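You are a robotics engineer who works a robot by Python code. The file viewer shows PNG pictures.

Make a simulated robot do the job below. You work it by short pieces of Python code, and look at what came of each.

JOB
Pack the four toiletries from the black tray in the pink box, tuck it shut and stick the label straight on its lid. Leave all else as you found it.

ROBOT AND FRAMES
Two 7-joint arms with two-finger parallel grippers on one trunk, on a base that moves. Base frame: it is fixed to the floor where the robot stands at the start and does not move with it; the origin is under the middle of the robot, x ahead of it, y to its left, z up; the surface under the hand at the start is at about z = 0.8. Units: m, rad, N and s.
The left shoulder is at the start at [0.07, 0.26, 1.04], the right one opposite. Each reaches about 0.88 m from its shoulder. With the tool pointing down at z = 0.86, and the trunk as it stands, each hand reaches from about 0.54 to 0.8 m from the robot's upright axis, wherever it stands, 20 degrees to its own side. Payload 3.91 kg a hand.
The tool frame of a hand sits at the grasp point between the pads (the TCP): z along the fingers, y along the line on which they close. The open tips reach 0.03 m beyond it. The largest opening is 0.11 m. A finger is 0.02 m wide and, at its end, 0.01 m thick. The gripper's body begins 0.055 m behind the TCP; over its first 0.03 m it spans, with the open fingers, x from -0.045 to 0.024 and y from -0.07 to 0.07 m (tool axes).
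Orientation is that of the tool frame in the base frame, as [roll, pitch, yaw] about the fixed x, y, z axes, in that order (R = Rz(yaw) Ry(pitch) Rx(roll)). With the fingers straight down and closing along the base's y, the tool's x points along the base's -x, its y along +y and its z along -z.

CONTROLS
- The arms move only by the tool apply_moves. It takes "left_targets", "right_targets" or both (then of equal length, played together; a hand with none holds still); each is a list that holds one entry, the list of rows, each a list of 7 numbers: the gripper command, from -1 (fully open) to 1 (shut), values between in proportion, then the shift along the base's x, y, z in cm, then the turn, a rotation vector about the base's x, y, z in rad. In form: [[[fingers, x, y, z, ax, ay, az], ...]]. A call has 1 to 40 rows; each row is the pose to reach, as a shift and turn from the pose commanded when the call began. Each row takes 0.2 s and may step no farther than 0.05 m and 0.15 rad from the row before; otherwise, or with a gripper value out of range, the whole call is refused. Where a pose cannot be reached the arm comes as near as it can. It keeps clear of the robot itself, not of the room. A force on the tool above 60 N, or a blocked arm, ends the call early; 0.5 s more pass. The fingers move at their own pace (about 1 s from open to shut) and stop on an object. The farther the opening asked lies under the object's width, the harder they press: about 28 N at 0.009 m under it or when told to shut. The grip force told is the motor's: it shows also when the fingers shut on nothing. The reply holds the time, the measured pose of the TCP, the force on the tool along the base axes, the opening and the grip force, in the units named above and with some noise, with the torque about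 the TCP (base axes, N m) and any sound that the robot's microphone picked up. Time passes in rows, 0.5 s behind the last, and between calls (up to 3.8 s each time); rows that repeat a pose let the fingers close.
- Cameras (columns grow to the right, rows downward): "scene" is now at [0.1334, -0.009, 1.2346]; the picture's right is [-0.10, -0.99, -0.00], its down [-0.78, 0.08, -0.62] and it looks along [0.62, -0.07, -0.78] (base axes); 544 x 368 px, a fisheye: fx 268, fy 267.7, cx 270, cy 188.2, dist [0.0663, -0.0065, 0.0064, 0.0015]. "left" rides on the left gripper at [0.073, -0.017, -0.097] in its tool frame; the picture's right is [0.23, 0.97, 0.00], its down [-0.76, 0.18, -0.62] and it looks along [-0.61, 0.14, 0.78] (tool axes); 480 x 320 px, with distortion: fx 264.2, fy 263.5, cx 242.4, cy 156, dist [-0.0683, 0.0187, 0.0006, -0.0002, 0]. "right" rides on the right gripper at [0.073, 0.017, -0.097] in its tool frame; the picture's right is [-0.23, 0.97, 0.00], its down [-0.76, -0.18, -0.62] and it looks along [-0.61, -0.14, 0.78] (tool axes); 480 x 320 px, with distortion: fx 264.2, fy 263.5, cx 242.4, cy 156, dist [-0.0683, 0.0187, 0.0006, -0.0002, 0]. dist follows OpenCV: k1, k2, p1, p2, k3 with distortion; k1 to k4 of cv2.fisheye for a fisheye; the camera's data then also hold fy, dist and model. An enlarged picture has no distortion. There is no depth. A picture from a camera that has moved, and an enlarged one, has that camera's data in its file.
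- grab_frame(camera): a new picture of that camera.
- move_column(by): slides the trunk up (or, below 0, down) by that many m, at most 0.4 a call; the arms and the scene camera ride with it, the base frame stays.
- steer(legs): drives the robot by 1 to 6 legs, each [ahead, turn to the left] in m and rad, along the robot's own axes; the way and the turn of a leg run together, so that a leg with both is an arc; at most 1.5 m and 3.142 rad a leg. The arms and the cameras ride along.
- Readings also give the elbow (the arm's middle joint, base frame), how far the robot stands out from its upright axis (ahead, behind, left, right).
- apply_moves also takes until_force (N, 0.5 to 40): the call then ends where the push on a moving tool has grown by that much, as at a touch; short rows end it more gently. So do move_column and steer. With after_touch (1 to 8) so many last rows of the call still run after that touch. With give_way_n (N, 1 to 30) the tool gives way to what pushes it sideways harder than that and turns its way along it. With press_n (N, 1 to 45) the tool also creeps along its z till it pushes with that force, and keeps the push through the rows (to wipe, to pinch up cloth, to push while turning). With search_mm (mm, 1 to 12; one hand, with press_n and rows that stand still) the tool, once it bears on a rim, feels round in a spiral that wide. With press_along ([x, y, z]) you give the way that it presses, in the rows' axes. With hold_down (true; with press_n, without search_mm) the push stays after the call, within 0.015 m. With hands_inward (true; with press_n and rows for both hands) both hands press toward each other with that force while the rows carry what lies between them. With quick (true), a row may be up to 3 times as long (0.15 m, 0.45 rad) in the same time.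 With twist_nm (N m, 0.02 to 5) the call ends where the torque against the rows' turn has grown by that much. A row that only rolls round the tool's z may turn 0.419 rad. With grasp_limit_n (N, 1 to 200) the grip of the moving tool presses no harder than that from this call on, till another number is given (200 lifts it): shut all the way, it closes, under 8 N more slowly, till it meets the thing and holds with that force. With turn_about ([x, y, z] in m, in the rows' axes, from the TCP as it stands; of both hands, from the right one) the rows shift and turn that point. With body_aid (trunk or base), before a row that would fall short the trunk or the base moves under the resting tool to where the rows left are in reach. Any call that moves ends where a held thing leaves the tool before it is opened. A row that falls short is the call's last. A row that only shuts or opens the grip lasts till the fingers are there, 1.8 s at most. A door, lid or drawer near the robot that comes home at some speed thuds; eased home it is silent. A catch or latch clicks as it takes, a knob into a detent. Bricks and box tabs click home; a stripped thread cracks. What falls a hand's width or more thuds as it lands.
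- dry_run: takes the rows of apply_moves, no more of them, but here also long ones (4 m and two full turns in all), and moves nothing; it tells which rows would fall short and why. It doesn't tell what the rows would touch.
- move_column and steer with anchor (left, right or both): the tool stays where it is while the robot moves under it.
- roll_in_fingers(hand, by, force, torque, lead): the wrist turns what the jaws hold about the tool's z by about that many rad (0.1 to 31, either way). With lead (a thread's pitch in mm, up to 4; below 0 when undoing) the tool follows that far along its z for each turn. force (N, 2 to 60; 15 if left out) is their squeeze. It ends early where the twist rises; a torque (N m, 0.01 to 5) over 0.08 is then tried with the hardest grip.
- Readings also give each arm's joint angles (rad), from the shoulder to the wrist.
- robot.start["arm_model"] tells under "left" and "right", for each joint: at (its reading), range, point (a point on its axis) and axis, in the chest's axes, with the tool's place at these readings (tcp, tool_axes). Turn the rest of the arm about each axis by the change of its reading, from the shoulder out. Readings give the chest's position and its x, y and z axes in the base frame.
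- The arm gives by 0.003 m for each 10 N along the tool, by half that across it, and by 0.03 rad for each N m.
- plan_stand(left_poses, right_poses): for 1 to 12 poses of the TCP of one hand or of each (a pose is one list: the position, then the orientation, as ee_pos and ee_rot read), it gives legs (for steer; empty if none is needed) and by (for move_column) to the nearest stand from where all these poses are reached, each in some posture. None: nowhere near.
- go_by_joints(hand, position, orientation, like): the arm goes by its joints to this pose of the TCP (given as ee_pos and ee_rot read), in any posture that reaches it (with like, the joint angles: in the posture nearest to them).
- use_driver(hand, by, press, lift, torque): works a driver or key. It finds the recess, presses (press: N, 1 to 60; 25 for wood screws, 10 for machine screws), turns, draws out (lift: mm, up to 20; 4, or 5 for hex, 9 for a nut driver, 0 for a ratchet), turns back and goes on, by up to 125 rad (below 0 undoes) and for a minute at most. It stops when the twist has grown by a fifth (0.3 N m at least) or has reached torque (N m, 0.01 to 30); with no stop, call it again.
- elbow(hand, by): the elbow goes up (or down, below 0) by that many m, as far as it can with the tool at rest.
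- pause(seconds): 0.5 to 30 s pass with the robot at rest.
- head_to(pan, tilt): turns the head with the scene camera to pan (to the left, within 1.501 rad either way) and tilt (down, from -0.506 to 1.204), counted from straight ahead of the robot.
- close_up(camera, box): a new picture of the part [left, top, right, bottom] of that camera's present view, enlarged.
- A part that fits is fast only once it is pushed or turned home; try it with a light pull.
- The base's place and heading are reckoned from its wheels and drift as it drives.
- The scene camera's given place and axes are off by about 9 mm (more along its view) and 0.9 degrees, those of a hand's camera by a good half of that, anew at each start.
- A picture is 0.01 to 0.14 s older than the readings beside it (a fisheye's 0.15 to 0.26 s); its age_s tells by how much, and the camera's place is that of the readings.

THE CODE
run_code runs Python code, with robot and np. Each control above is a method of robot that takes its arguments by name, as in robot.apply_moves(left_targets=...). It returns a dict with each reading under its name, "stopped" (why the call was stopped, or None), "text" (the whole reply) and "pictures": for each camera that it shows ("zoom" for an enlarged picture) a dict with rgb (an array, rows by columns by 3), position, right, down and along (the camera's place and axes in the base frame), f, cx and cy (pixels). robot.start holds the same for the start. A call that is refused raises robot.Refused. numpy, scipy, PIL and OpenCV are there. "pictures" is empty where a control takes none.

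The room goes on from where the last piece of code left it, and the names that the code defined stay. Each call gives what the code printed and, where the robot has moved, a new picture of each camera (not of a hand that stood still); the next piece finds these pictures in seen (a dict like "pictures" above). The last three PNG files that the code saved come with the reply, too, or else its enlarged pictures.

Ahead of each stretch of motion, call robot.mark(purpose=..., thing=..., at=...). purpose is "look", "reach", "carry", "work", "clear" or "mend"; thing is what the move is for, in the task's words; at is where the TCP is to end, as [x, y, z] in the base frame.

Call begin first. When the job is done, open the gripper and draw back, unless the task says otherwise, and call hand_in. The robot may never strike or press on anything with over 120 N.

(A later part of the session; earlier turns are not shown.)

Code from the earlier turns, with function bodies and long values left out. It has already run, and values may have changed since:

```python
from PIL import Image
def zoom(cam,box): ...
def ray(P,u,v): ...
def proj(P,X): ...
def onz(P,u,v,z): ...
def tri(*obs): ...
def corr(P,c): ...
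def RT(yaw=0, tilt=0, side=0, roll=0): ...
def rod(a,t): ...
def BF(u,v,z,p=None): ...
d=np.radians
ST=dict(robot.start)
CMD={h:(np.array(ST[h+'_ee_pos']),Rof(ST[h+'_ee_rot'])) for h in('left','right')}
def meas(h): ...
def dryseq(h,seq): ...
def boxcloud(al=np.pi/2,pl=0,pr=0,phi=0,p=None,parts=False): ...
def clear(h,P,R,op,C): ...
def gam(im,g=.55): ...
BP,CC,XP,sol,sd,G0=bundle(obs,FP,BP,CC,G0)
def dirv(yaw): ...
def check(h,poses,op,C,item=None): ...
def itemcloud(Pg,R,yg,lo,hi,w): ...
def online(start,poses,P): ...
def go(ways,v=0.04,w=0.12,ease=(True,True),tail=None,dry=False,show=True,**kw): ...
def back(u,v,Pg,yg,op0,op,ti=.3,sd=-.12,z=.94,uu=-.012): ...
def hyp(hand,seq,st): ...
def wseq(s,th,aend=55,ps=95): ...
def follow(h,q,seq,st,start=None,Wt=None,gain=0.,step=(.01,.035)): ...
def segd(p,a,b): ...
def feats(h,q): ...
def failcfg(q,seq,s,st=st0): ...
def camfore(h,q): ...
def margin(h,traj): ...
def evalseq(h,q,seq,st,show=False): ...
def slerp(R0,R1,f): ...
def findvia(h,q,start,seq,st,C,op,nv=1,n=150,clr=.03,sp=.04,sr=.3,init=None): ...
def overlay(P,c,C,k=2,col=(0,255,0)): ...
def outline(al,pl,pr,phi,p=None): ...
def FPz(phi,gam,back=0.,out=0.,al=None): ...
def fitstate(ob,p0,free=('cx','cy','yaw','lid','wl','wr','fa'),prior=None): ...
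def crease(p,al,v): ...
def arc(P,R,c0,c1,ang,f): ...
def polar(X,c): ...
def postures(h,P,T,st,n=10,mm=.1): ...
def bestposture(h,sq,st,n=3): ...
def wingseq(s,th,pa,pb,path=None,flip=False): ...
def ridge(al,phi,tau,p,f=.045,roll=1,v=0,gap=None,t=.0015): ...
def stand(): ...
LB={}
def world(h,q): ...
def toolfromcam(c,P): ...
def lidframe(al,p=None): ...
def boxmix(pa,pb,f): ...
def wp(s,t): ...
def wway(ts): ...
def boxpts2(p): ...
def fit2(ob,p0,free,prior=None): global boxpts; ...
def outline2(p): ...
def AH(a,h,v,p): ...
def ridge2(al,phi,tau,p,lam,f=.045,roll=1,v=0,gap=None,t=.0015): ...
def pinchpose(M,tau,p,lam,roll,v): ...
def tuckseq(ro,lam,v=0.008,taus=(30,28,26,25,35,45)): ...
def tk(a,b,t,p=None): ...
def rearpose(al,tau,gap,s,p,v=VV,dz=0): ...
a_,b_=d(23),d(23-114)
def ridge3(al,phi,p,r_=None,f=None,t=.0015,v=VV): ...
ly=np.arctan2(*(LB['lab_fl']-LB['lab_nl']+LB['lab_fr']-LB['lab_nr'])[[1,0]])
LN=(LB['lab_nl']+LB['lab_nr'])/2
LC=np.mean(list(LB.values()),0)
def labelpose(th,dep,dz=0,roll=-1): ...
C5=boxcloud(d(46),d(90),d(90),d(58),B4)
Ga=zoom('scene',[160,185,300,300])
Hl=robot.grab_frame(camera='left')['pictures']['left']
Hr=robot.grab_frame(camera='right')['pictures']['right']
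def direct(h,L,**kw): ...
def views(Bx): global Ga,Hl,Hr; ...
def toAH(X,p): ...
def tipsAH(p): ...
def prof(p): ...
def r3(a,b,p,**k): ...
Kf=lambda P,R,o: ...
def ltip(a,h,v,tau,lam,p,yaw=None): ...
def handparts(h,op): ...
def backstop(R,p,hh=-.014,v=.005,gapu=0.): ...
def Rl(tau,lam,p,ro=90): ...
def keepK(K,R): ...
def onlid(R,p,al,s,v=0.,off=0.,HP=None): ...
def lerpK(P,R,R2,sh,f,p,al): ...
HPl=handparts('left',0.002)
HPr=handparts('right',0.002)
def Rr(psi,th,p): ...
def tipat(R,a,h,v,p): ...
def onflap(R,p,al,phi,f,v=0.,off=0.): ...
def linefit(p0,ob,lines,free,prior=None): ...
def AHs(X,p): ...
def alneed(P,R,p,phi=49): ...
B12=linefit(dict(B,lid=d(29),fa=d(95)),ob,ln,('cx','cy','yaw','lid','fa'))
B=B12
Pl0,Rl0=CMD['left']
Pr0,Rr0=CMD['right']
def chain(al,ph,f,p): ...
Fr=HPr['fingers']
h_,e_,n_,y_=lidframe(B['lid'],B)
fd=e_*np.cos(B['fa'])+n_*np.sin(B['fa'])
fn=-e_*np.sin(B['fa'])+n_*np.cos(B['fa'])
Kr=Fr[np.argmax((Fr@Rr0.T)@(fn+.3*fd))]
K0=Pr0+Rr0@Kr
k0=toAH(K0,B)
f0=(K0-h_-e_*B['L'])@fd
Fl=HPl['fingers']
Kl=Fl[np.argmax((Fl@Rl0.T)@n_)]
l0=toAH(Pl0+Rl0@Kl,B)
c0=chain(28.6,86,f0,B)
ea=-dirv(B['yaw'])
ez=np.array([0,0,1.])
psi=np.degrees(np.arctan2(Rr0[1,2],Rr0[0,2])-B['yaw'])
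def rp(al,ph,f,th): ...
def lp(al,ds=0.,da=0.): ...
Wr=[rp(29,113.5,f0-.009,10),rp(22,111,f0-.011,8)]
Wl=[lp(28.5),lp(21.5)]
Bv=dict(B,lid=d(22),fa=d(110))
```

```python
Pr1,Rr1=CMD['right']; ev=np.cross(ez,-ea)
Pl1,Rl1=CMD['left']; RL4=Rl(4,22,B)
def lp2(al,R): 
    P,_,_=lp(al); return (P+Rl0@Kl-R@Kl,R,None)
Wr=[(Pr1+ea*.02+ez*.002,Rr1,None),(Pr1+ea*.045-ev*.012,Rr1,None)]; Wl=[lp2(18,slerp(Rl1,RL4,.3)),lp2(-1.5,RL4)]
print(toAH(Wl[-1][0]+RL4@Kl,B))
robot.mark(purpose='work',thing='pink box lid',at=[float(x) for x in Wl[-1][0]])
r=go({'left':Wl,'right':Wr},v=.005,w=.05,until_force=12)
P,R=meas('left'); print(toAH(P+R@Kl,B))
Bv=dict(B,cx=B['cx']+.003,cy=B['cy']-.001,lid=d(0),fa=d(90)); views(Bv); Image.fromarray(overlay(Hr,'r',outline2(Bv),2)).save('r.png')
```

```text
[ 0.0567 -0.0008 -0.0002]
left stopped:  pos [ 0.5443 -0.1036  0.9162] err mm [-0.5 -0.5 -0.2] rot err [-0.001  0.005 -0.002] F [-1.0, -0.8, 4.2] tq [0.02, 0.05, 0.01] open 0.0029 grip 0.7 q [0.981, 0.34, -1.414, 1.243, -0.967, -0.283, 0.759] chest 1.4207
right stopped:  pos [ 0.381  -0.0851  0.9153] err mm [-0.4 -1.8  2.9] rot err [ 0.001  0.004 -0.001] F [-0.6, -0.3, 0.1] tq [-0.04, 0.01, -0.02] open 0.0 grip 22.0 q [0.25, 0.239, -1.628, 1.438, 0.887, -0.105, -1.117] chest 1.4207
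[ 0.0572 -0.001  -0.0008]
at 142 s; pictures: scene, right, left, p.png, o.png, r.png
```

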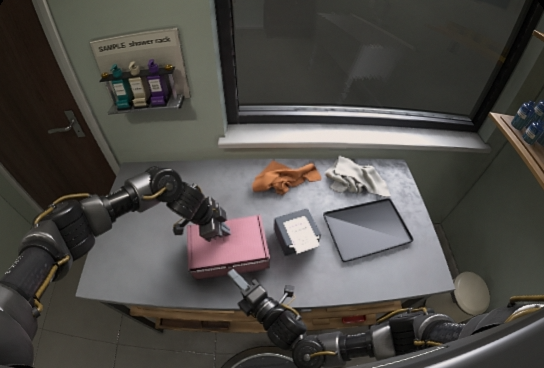

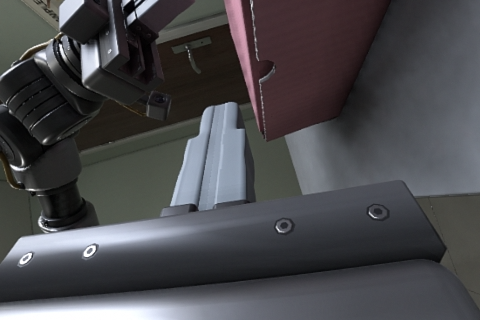

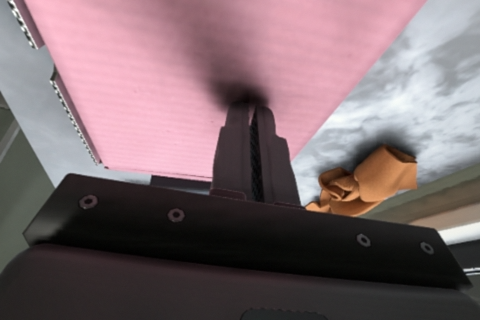

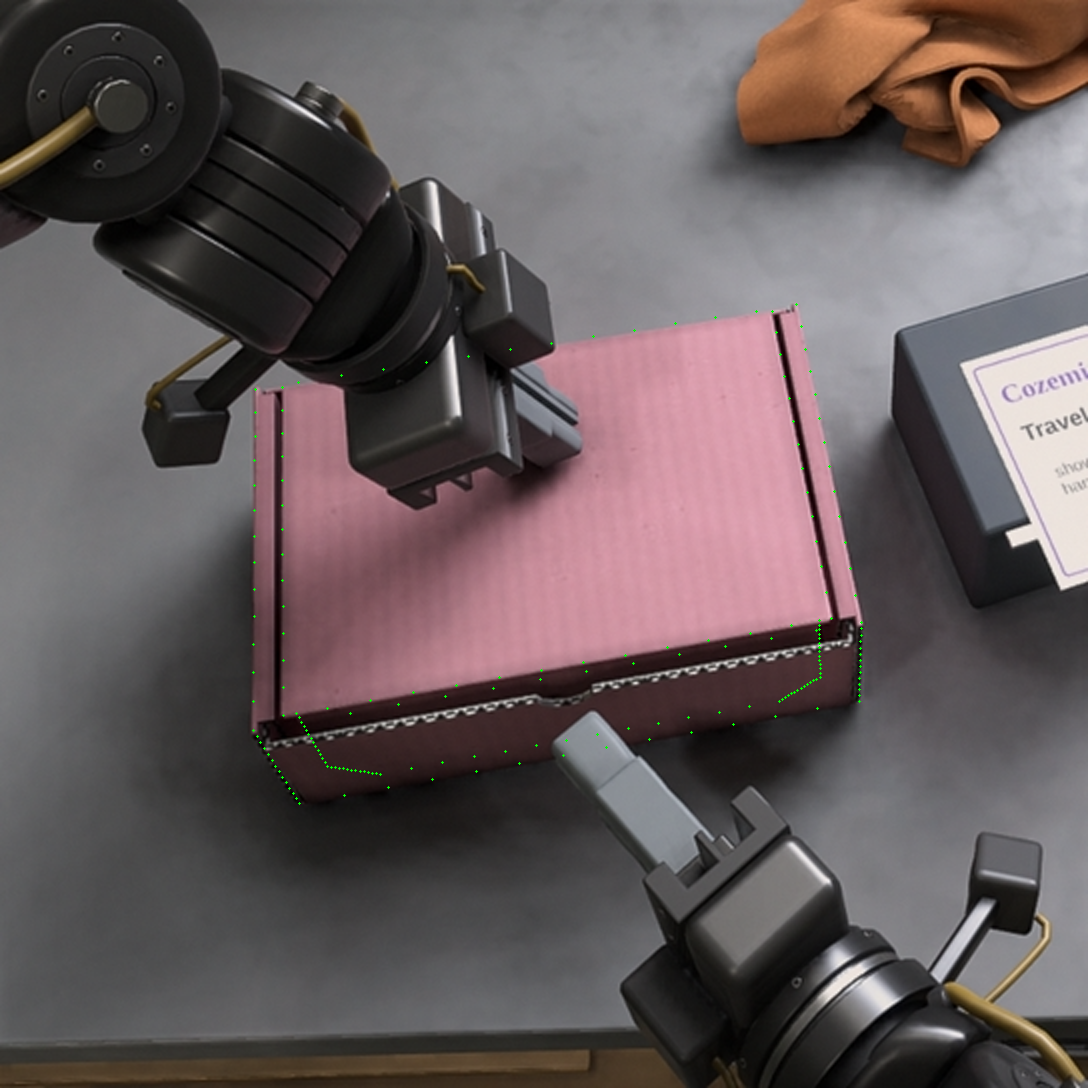

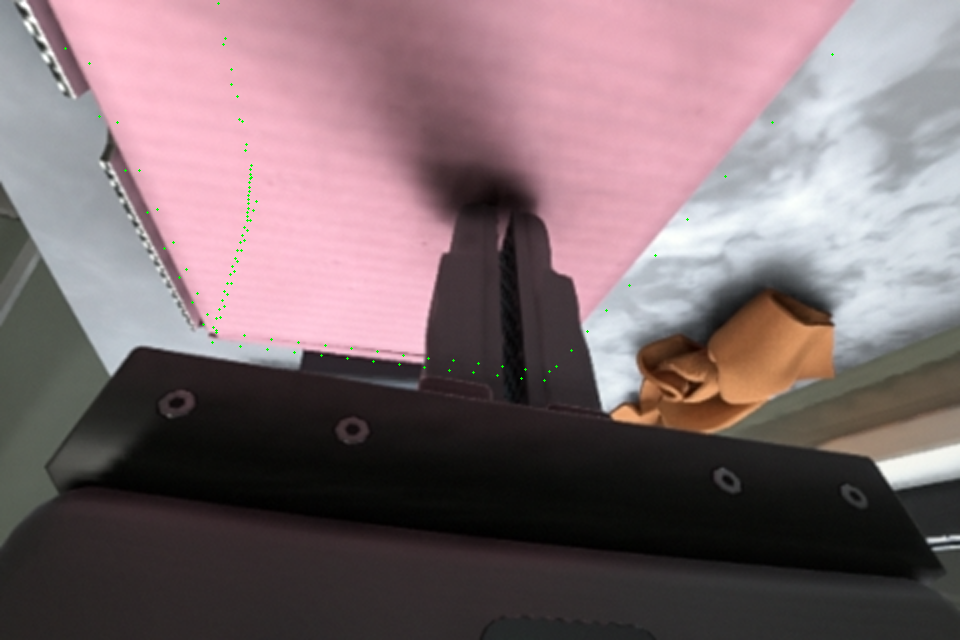

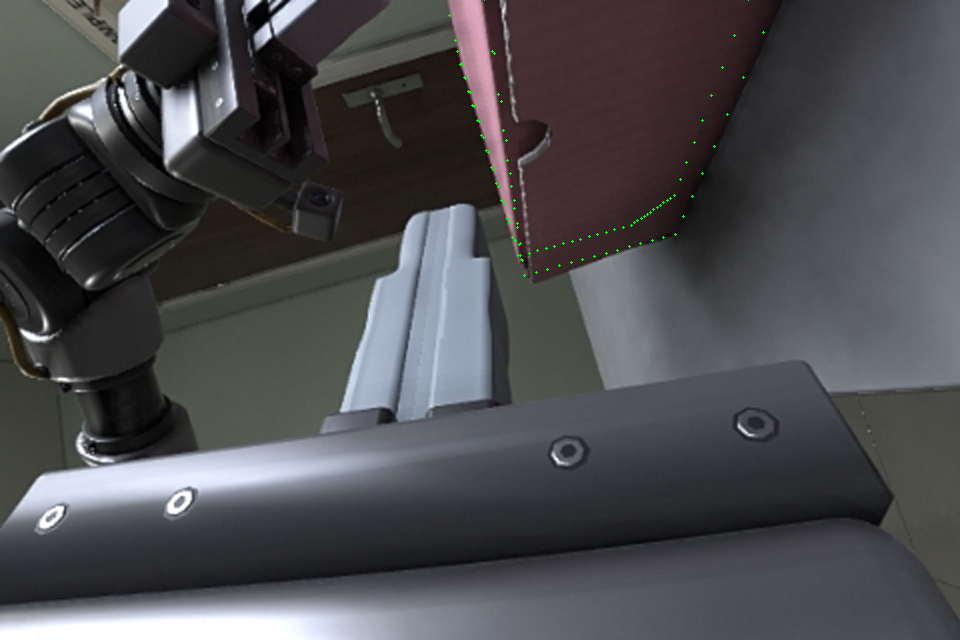

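```python
Z1=zoom('scene',[182,252,222,282]); Z2=zoom('scene',[240,243,280,273]); Z3=zoom('right',[210,0,400,150])
for Z,n in((Z1,'p'),(Z2,'o'),(Z3,'r')): Image.fromarray(gam(Z['rgb'],.6)).resize((Z['rgb'].shape[1]*2,Z['rgb'].shape[0]*2),Image.LANCZOS).save(n+'.png')
```

```text
at 142 s; pictures: p.png, o.png, r.png
```

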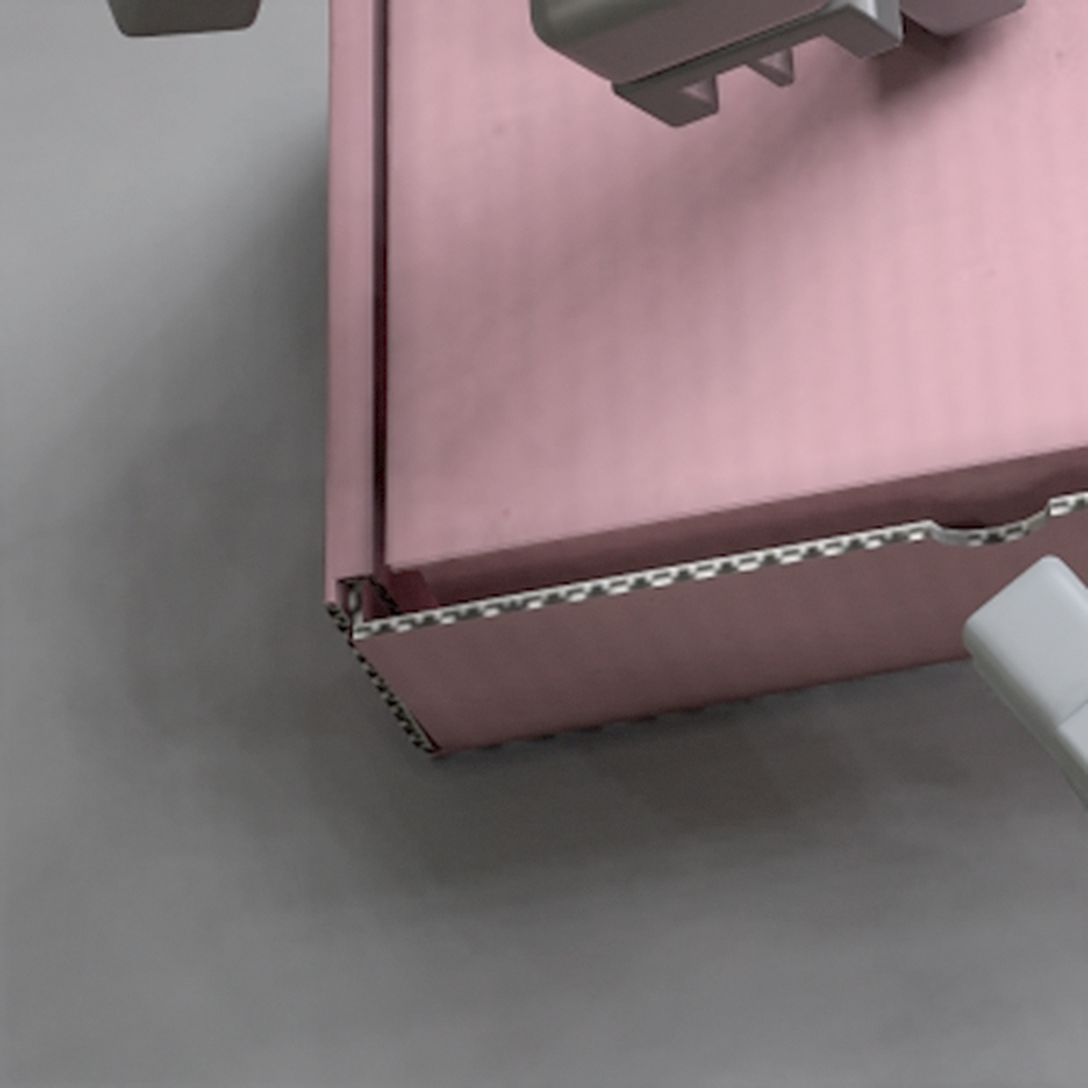

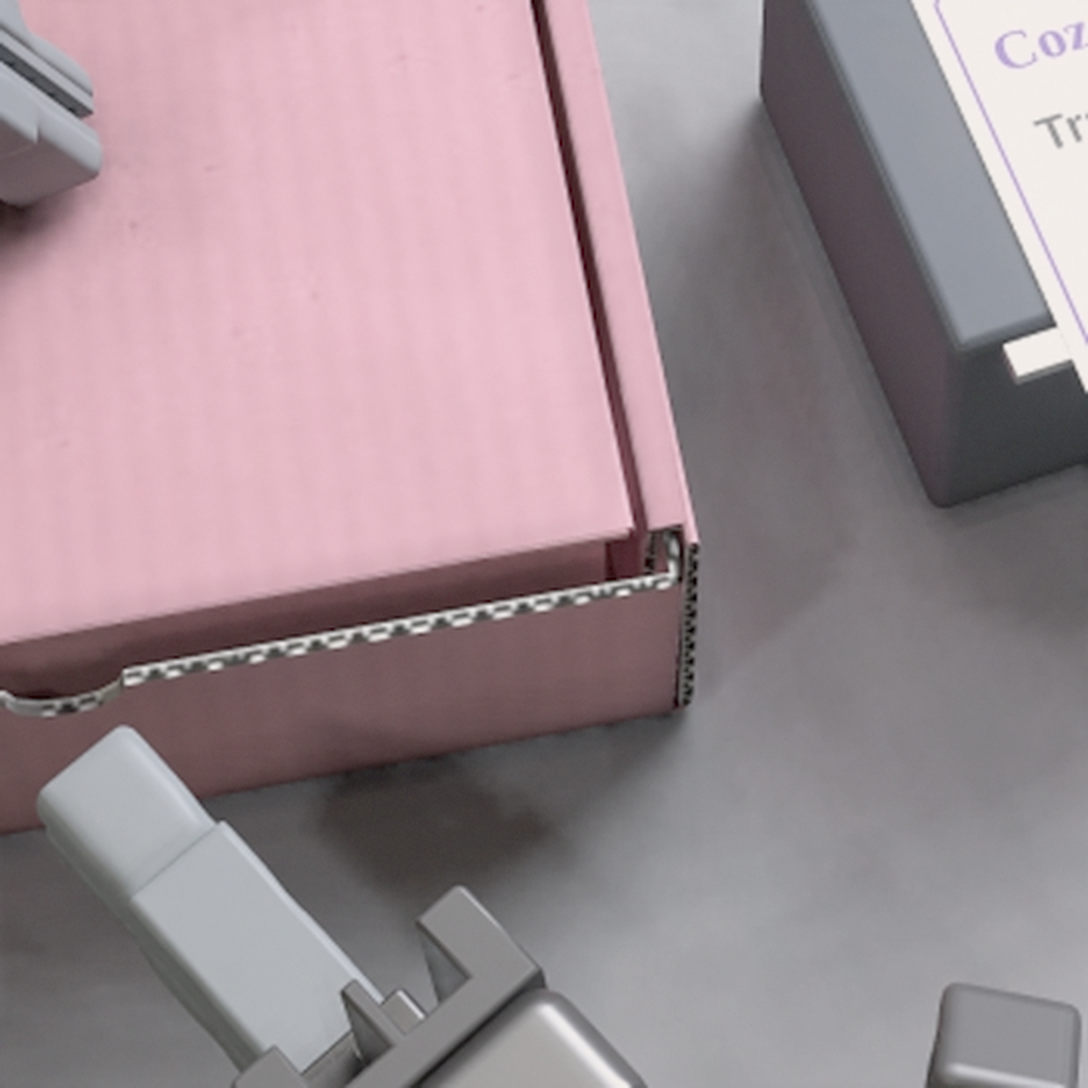

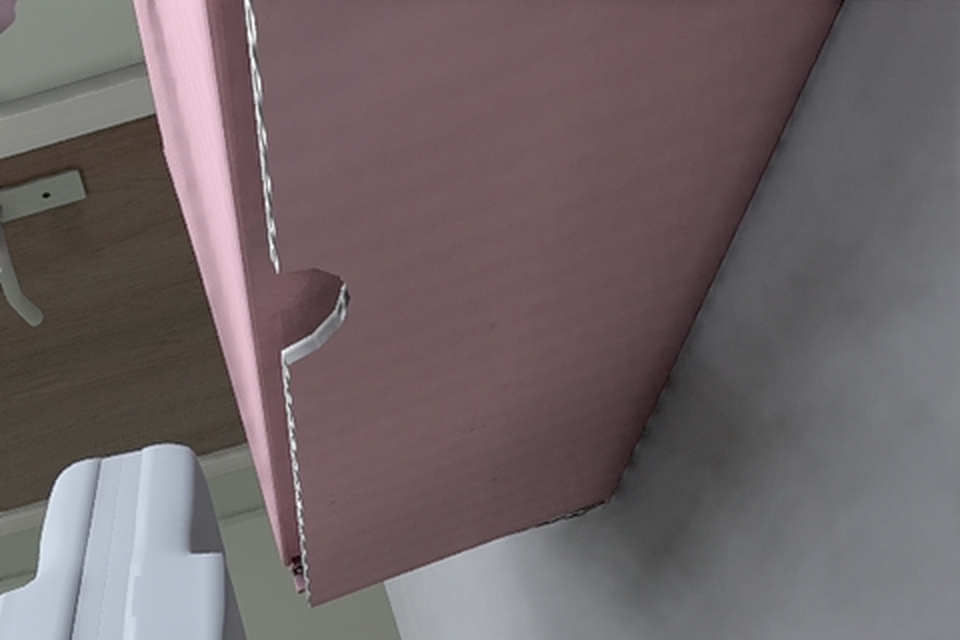

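```python
ob=[('s',Ga,'BLt',255/2,387/2,1),('s',Ga,'BRt',797/2,305/2,1),('s',Ga,'FRt',861/2,622/2,1),('s',Ga,'FRb',857/2,702/2,1),('s',Ga,'FLt',251/2,731/2,1),('s',Ga,'FLb',299/2,803/2,1),('s',Ga,'lid1L',281/2,716/2,1),('s',Ga,'lid1R',832/2,618/2,1),('r',Hr,'FLb',678/2,234/2,.6)]
ln=[('l',Hl,'lid0L','lid0R',853/2,0,.7),('l',Hl,'lid0L','lid0R',586/2,320/2,.7),('l',Hl,'lid1L','lid1R',50/2,0,.7),('l',Hl,'lid1L','lid1R',214/2,336/2,.7),('r',Hr,'FLb','FRb',780/2,0,1)]
B13=linefit(Bv,ob,ln,('cx','cy','yaw','lid'))
for c,P,u,v in(('s',Z1,356/2,636/2),('s',Z2,674/2,587/2)):
    print(toAH(onz(corr(P,CC[c]),u,v,.883),B13).round(4))
a_=tri([(corr(Z1,CC['s']),356/2,634/2),(corr(Z3,CC['r']),311/2,604/2)]); print(a_)
print(toAH(a_[0] if isinstance(a_,tuple) else a_,B13))
```

```text
{'cx': 0.5196, 'cy': -0.0993, 'yaw': -14.2, 'lid': 0.5} res [-0.   0.8 -0.1  0.3  0.1  0.5  0.6  0.2  0.4  0.3  0.   0.6  0.3  0.  -0.1  0.2 -1.6  0.4  2.1  1.   0.  -0.3  0.5]
[ 0.1587 -0.0021  0.1142]
[ 0.1594 -0.0021 -0.1133]
Traceback (most recent call last):
  File "code110", line 6, in <module>
    a_=tri([(corr(Z1,CC['s']),356/2,634/2),(corr(Z3,CC['r']),311/2,604/2)]); print(a_)
  File "code4", line 27, in tri
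    for P,u,v in obs:
        ^^^^^
ValueError: not enough values to unpack (expected 3, got 2)
at 142 s; pictures: none, as the robot has not moved
```

```python
B=B13; ea=-dirv(B['yaw']); ev=np.cross(ez,-ea)
Rw=Rr(31,10,B); Kw=HPr['fingers'][np.argmax((HPr['fingers']@Rw.T)@(-ea))]
Wr=[(AH(.171,-.007,-.026,B)-Rw@Kw,Rw,None),(AH(.1510,-.007,-.026,B)-Rw@Kw,Rw,None)]
Pl2=CMD['left'][0]; Wl=[(Pl2-ez*.002,RL4,None),(Pl2-ez*.002,RL4,None)]
print(Kw,clear('right',*Wr[-1][:2],0.,{}))
robot.mark(purpose='work',thing='pink box: lid and front wall',at=[float(x) for x in Wr[-1][0]])
r=go({'left':Wl,'right':Wr},v=.005,w=.05,until_force=9)
P,R=meas('left'); print(toAH(P+R@Kl,B)); P,R=meas('right'); print(toAH(P+R@Kw,B))
Bv=dict(B,lid=0,fa=d(90)); views(Bv); Image.fromarray(overlay(Hr,'r',outline2(Bv),2)).save('r.png')
```

```text
[ 0.01  -0.011  0.03 ] {'table': np.float64(0.020929931431341253)}
left stopped:  pos [ 0.5442 -0.1021  0.9132] err mm [-0.6  1.  -1.2] rot err [-0.001  0.    -0.   ] F [1.9, 0.5, 2.7] tq [0.0, -0.01, -0.01] open 0.0025 grip 0.1 q [0.979, 0.339, -1.415, 1.237, -0.96, -0.284, 0.754] chest 1.4208
right stopped:  pos [ 0.405  -0.1073  0.8742] err mm [-1.8 -1.9  1.8] rot err [ 0.005 -0.002 -0.002] F [-3.4, -1.3, 2.5] tq [-0.01, -0.11, -0.05] open 0.0 grip 22.0 q [0.265, 0.208, -1.576, 1.248, 0.812, -0.031, -0.993] chest 1.4208
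[ 0.0596 -0.0041  0.0011]
[ 0.1523 -0.0052 -0.0284]
at 146 s; pictures: scene, right, p.png, o.png, r.png
```

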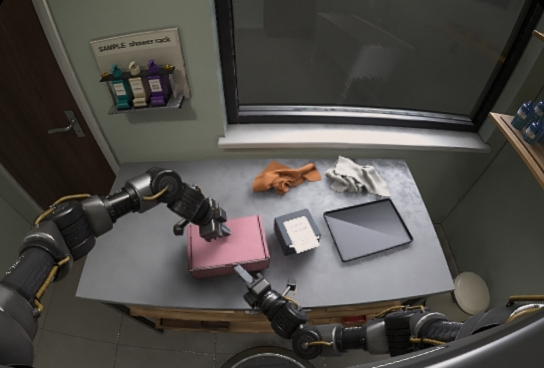

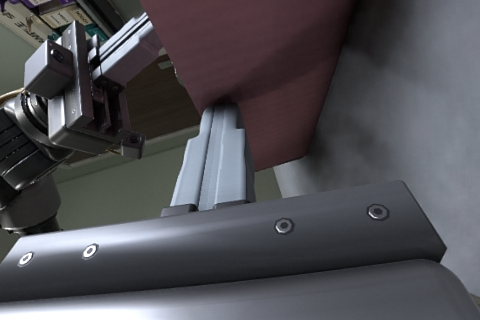

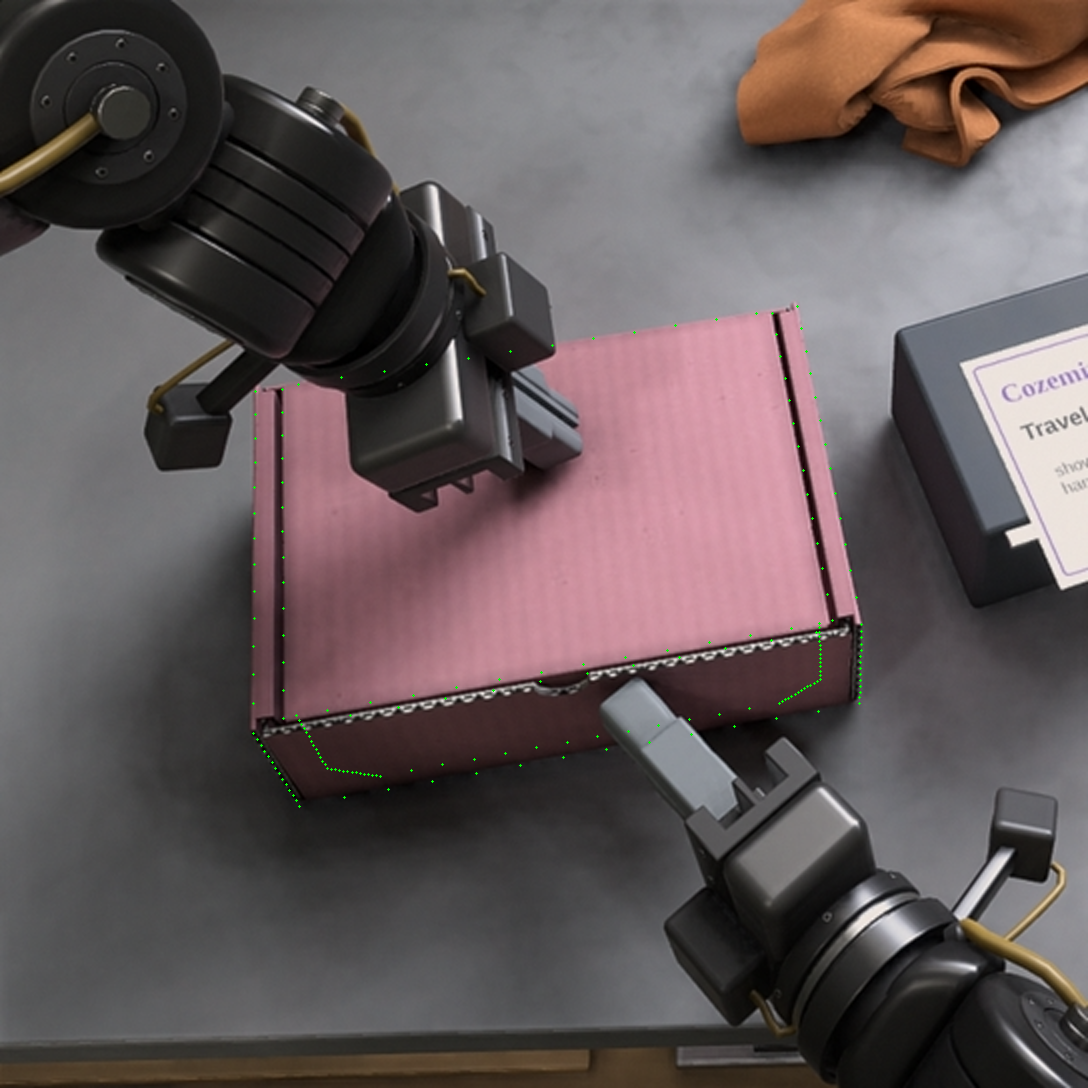

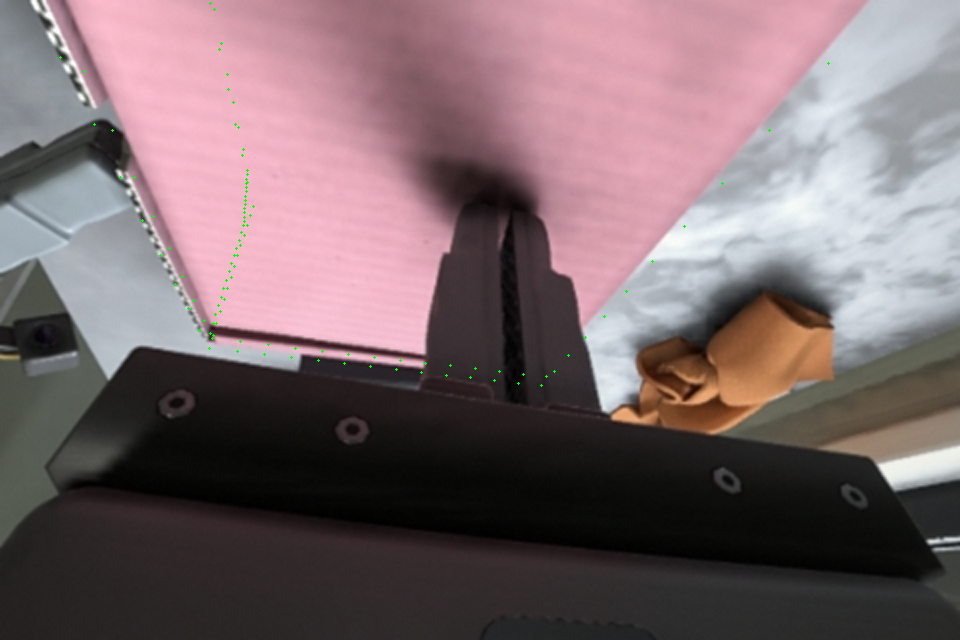

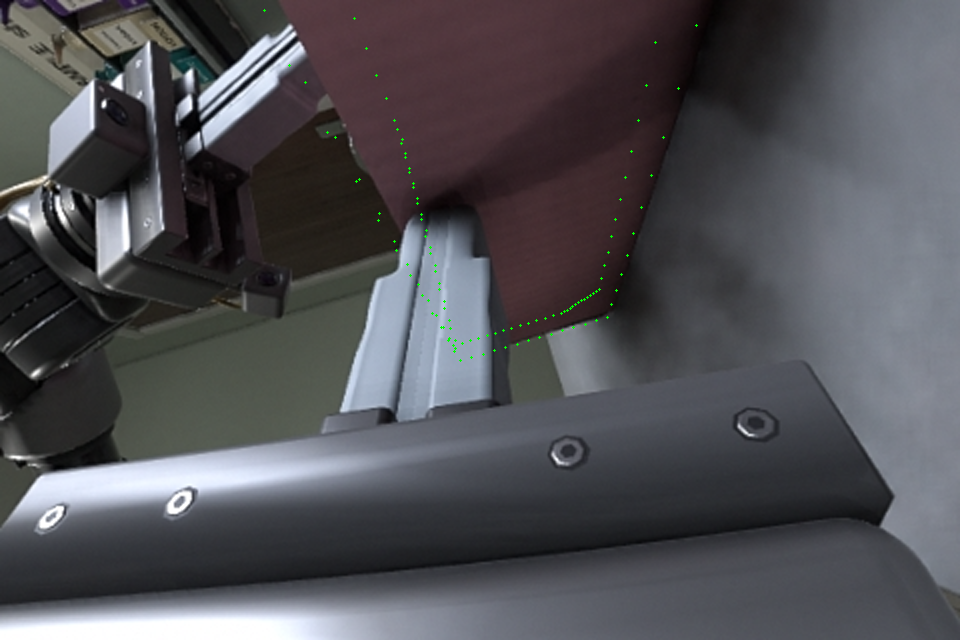

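```python
Gl=zoom('scene',[265,200,335,270]); 
print(LN,ly,LB,LC)
LBc=np.array(list(LB.values())) if isinstance(LB,dict) else np.array(LB)
img=Image.fromarray(Gl['rgb']).resize((1088,1088),Image.LANCZOS); from PIL import ImageDraw
dr=ImageDraw.Draw(img)
for X in LBc:
    u,v=proj(corr(Gl,CC['s']),X)[0]; dr.ellipse([2*u+.5-3,2*v+.5-3,2*u+.5+3,2*v+.5+3],outline=(255,0,0))
img.save('p.png')
def gripR(yaw,de,th): return rod([0,0,1],yaw)@rod([0,1,0],d(th))@rod([0,0,1],d(de))@RT(0,np.pi/2,roll=-np.pi/2)
qr=np.array(ST['right_joint angles']); st0=stand()
for de in (0,8,15,22):
    Rg=gripR(ly,de,0); Rp=gripR(B['yaw'],de,8); tipg=LN+dirv(ly)*.016; tipp=BF(-.0555+.016,0,.899,B)
    seq=[(CMD['right'][0]+ea*.03-ev*.06+ez*.008,slerp(CMD['right'][1],Rg,.3)),(tipg-.065*Rg[:,2],Rg),(tipg-.03*Rg[:,2],Rg),(tipg-.05*Rg[:,2]+ez*.045,Rg),(tipp-.03*Rp[:,2]+ez*.02,Rp),(tipp-.03*Rp[:,2],Rp),(tipp-.07*Rp[:,2],Rp)]
    print(de,evalseq('right',qr,seq,st0),dryseq('right',seq)[:200])
```

```text
[ 0.3947 -0.315   0.8766] -0.09498591792346554 {'lab_fl': array([ 0.5111, -0.2879,  0.8768]), 'lab_fr': array([ 0.5038, -0.3636,  0.8769]), 'lab_nr': array([ 0.3911, -0.3527,  0.8765]), 'lab_nl': array([ 0.3982, -0.2773,  0.8767])} [ 0.451  -0.3204  0.8767]
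0 (np.float64(-0.04815928819625742), 2, np.float64(0.177), array([ 0.0923, -0.2026, -1.3839,  0.9604,  1.2444, -0.0727, -1.1763])) right hand would fall short: row 5, 6, 7 (row 5: the arm would meet the robot's body; short by 0.023 m and 0.017 rad; the last pose is in reach with the trunk moved by -0.1 m; with body_aid the robot 
8 (np.float64(0.08631343046364214), 2, np.float64(0.176), array([ 0.1292, -0.0607, -1.4506,  1.1295,  1.148 , -0.111 , -1.1649])) every row is in reach
15 (np.float64(0.18423555636573458), 2, np.float64(0.176), array([ 0.1726,  0.0459, -1.4963,  1.2309,  1.0546, -0.1199, -1.1211])) every row is in reach
22 (np.float64(0.26739568300597627), 2, np.float64(0.176), array([ 0.2243,  0.1384, -1.5363,  1.2986,  0.9561, -0.1058, -1.0553])) every row is in reach
at 146 s; pictures: scene, p.png
```

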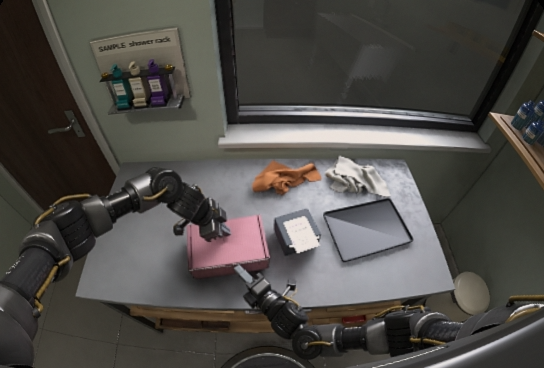

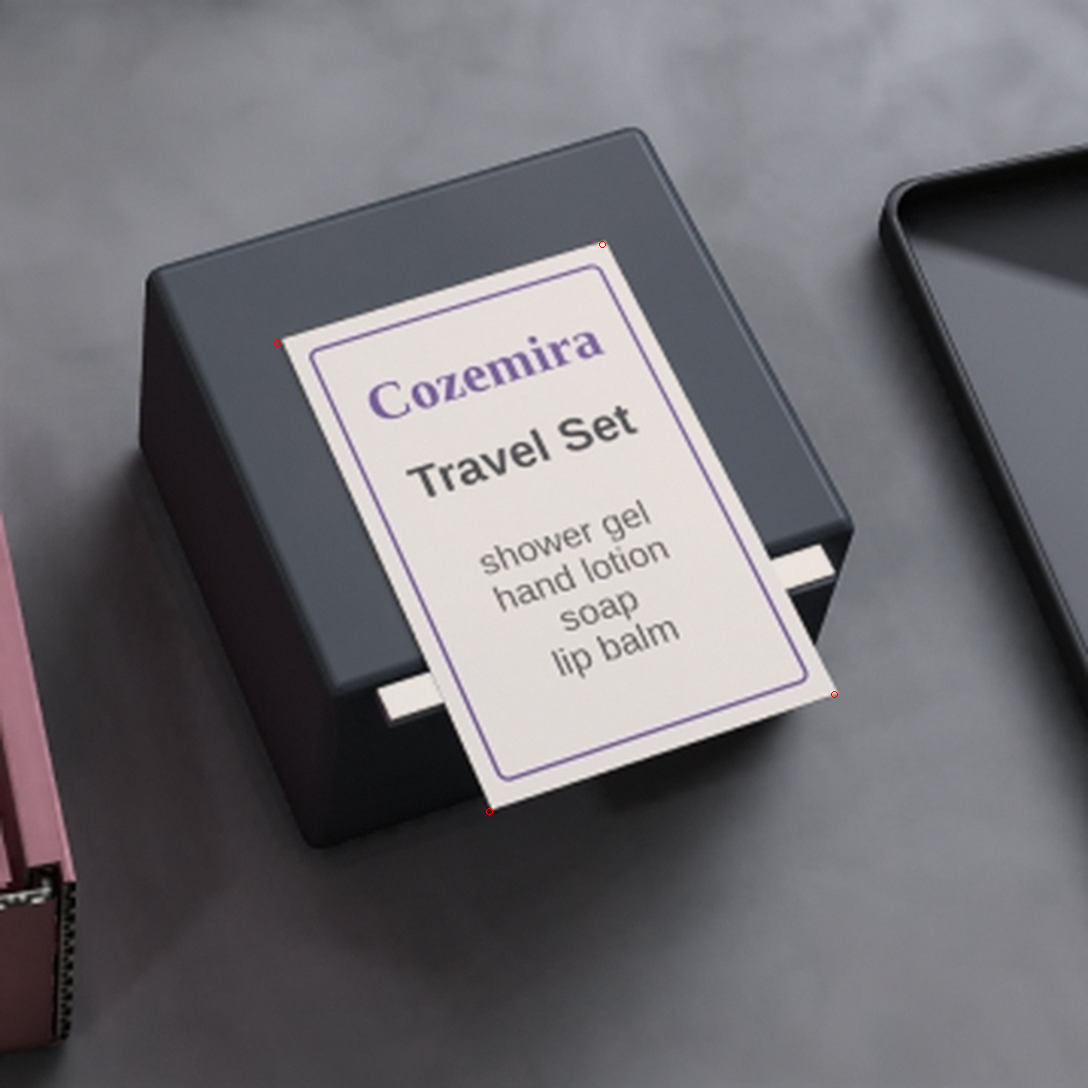

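```python
DE=15; Rg=gripR(ly,DE,2); tipg=LN+dirv(ly)*.017
Pg=tipg-.03*Rg[:,2]; Pg[2]=.8766+(.03-.009)*np.sin(d(2))
pre=Pg-.034*Rg[:,2]
Wr=[(CMD['right'][0]+ea*.022-ev*.025+ez*.006,slerp(CMD['right'][1],Rg,.12),None),(pre+[-.006,.07,.006],slerp(CMD['right'][1],Rg,.7),.028),(pre,Rg,.028)]
RL5=Rl(0,15,B)
Wl=[(CMD['left'][0]+ez*.018,RL4,None),(tipat(RL5,.04,.05,.008,B),slerp(RL4,RL5,.7),None),(tipat(RL5,.032,.062,.01,B),RL5,None)]
ps=go({'left':Wl,'right':Wr},v=.03,w=.1,dry=True)
Cb=boxcloud(0,d(90),d(90),d(90),B); Cb['disp']=C5['disp']; Cb['label']=C5['label']
print(check('right',ps['right'][2:],.028,Cb)); print([round(clear('right',P,R,.028,{})['table'],3) for P,R in ps['right']], clear('right',Pg,Rg,.028,{'disp':C5['disp']}))
robot.mark(purpose='reach',thing='label',at=[float(x) for x in pre])
r=go({'left':Wl,'right':Wr},v=.03,w=.1)
Bv=dict(B,lid=0,fa=d(90)); views(Bv); Zr=zoom('right',[160,0,340,160]); 
img=Image.fromarray(gam(Zr['rgb'],.7)).resize((960,640),Image.LANCZOS); dr=ImageDraw.Draw(img)
for X in list(LBc)+[LN]:
    u,v=proj(corr(Zr,CC['r']),X)[0]; dr.ellipse([2*u+.5-3,2*v+.5-3,2*u+.5+3,2*v+.5+3],outline=(255,0,0))
img.save('r.png')
```

```text
11 rows; DRY: every row is in reach
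fingers-label 19@8 | fingers-walls 27@0 | fingers-flap 30@0 | fingers-lid 30@0 | fingers-disp 39@8 | fingers-wingR 42@1
[np.float64(0.023), np.float64(0.026), np.float64(0.027), np.float64(0.027), np.float64(0.028), np.float64(0.027), np.float64(0.026), np.float64(0.024), np.float64(0.021), np.float64(0.018), np.float64(0.017)] {'fingers-disp': np.float64(0.006920206471948519), 'body-disp': np.float64(0.08464402973349676), 'wrist-disp': np.float64(0.1336178239411765), 'cam-disp': np.float64(0.11022292382705753), 'table': np.float64(0.01552804028283683)}
left stopped:  pos [ 0.5645 -0.093   0.9735] err mm [-1.4 -0.3 -2.5] rot err [-0.006 -0.002  0.005] F [0.6, 0.0, 0.0] tq [-0.01, -0.02, 0.04] open 0.0027 grip 0.1 q [1.122, 0.309, -1.4, 1.227, -1.218, -0.246, 0.876] chest 1.4204
right stopped:  pos [ 0.3482 -0.328   0.8792] err mm [-0.3 -0.8  0.7] rot err [0.007 0.005 0.001] F [-0.3, -0.6, -0.1] tq [-0.03, 0.01, -0.01] open 0.0281 grip 0.0 q [0.206, 0.559, -1.485, 1.253, 0.976, 0.26, -0.714] chest 1.4204
at 149 s; pictures: scene, right, left, p.png, o.png, r.png
```

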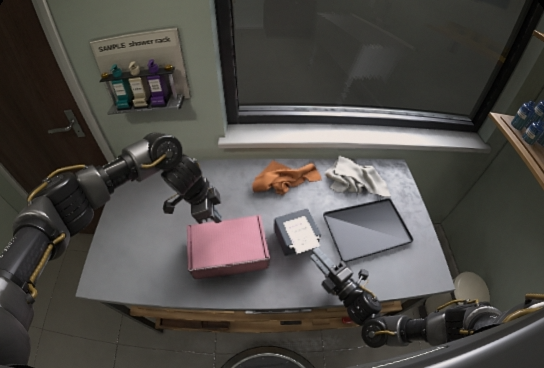

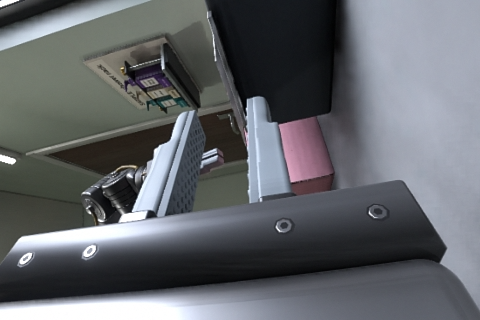

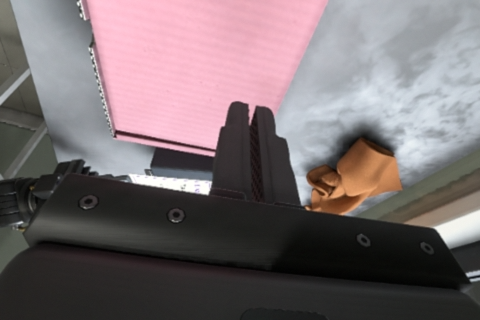

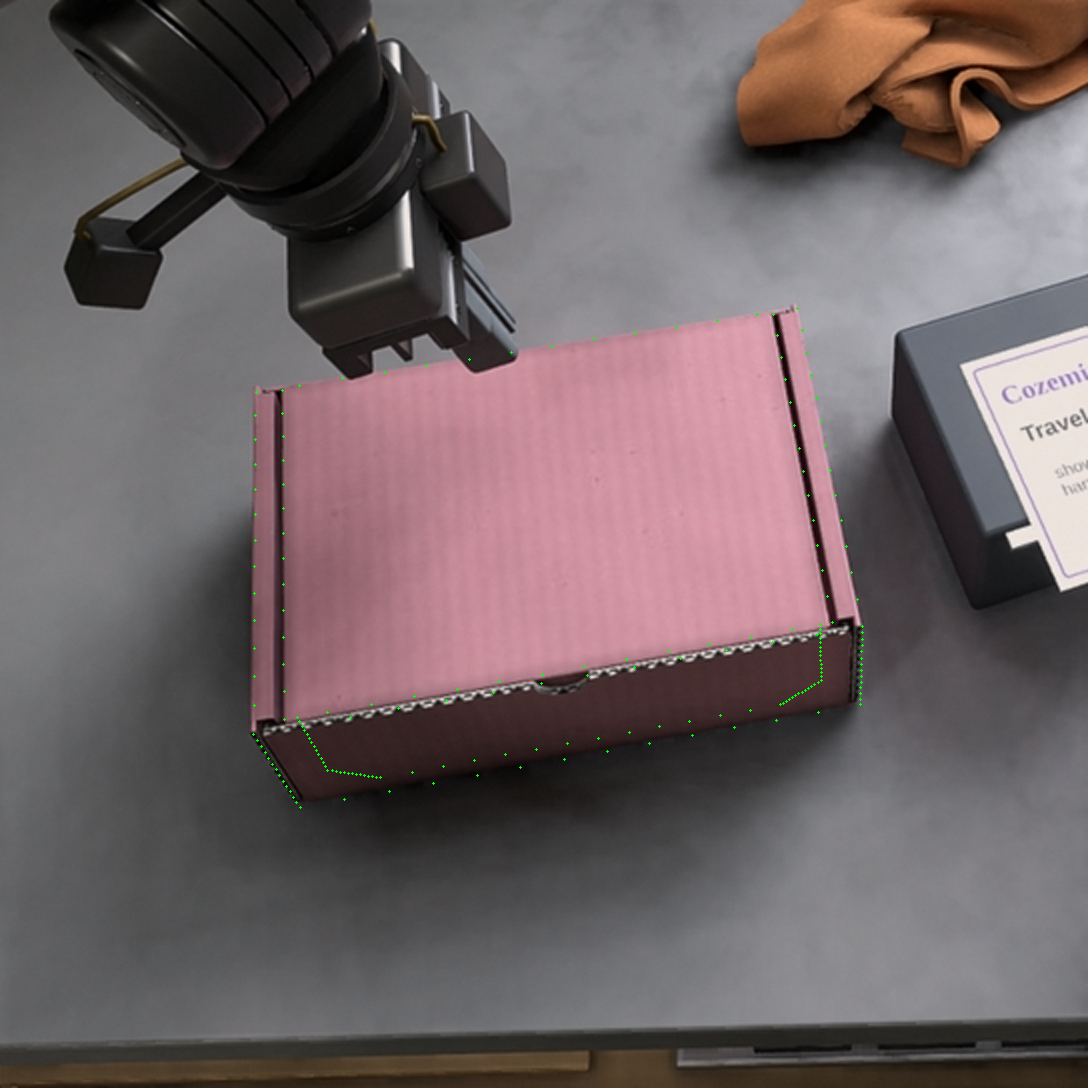

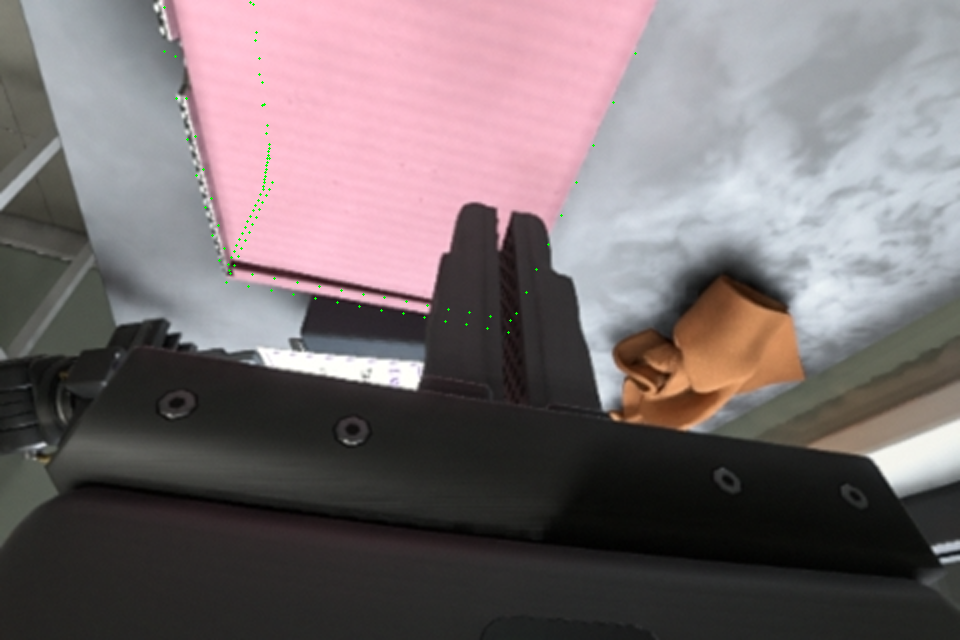

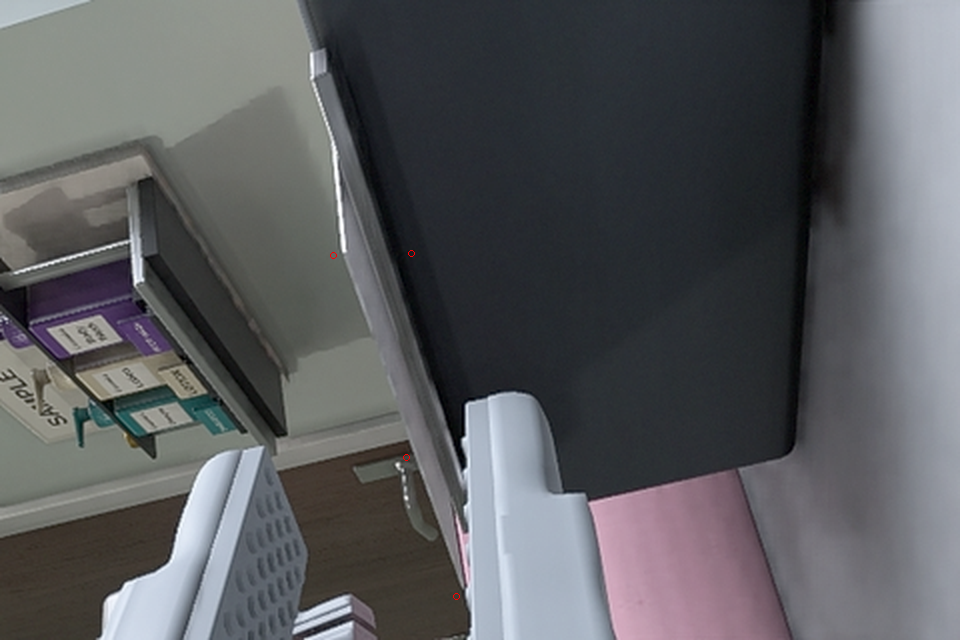

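```python
P,R=meas('right'); Zc=corr(Zr,CC['r'])
for y in(-.014,.014):
    for z in (.03,.01): print(y,z,(2*proj(Zc,P+R@[.01,y,z])[0]+.5).round())
o,dv=ray(Zc,(345-.5)/2,(254-.5)/2); n=dirv(ly); t=((LN-o)@n)/(dv@n); print('near right corner',o+t*dv)
o,dv=ray(Zc,(440-.5)/2,(520-.5)/2); t=((LN-o)@n)/(dv@n); print('near edge',o+t*dv)
print(R[:,1])
```

```text
-0.014 0.03 [272. 450.]
-0.014 0.01 [251. 529.]
0.014 0.03 [468. 410.]
0.014 0.01 [470. 486.]
near right corner [ 0.3911 -0.3525  0.875 ]
near edge [ 0.3962 -0.2989  0.8748]
[-0.0395  0.0105 -0.9992]
at 149 s; pictures: none, as the robot has not moved
```

```python
Pg[2]=.8747+(.03-.009)*np.sin(d(2))
robot.mark(purpose='reach',thing='label',at=[float(x) for x in Pg])
r=go({'right':[(Pg,Rg,.02)]},v=.012,w=.1,tail={'right':[0.,0.]},grasp_limit_n=15)
Gl2=zoom('scene',[265,200,335,270]); Image.fromarray(Gl2['rgb']).resize((1088,1088),Image.LANCZOS).save('p.png')
Zr=zoom('right',[160,20,340,180]); Image.fromarray(gam(Zr['rgb'],.7)).resize((960,640),Image.LANCZOS).save('r.png')
```

```text
right stopped:  pos [ 0.3819 -0.3229  0.8767] err mm [-0.1 -1.3  1.3] rot err [ 0.001 -0.002  0.001] F [-1.4, 0.0, 2.3] tq [-0.1, -0.13, 0.03] open 0.0005 grip 11.2 q [0.248, 0.499, -1.459, 1.178, 0.93, 0.262, -0.696] chest 1.4205
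at 151 s; pictures: scene, right, p.png, r.png
```

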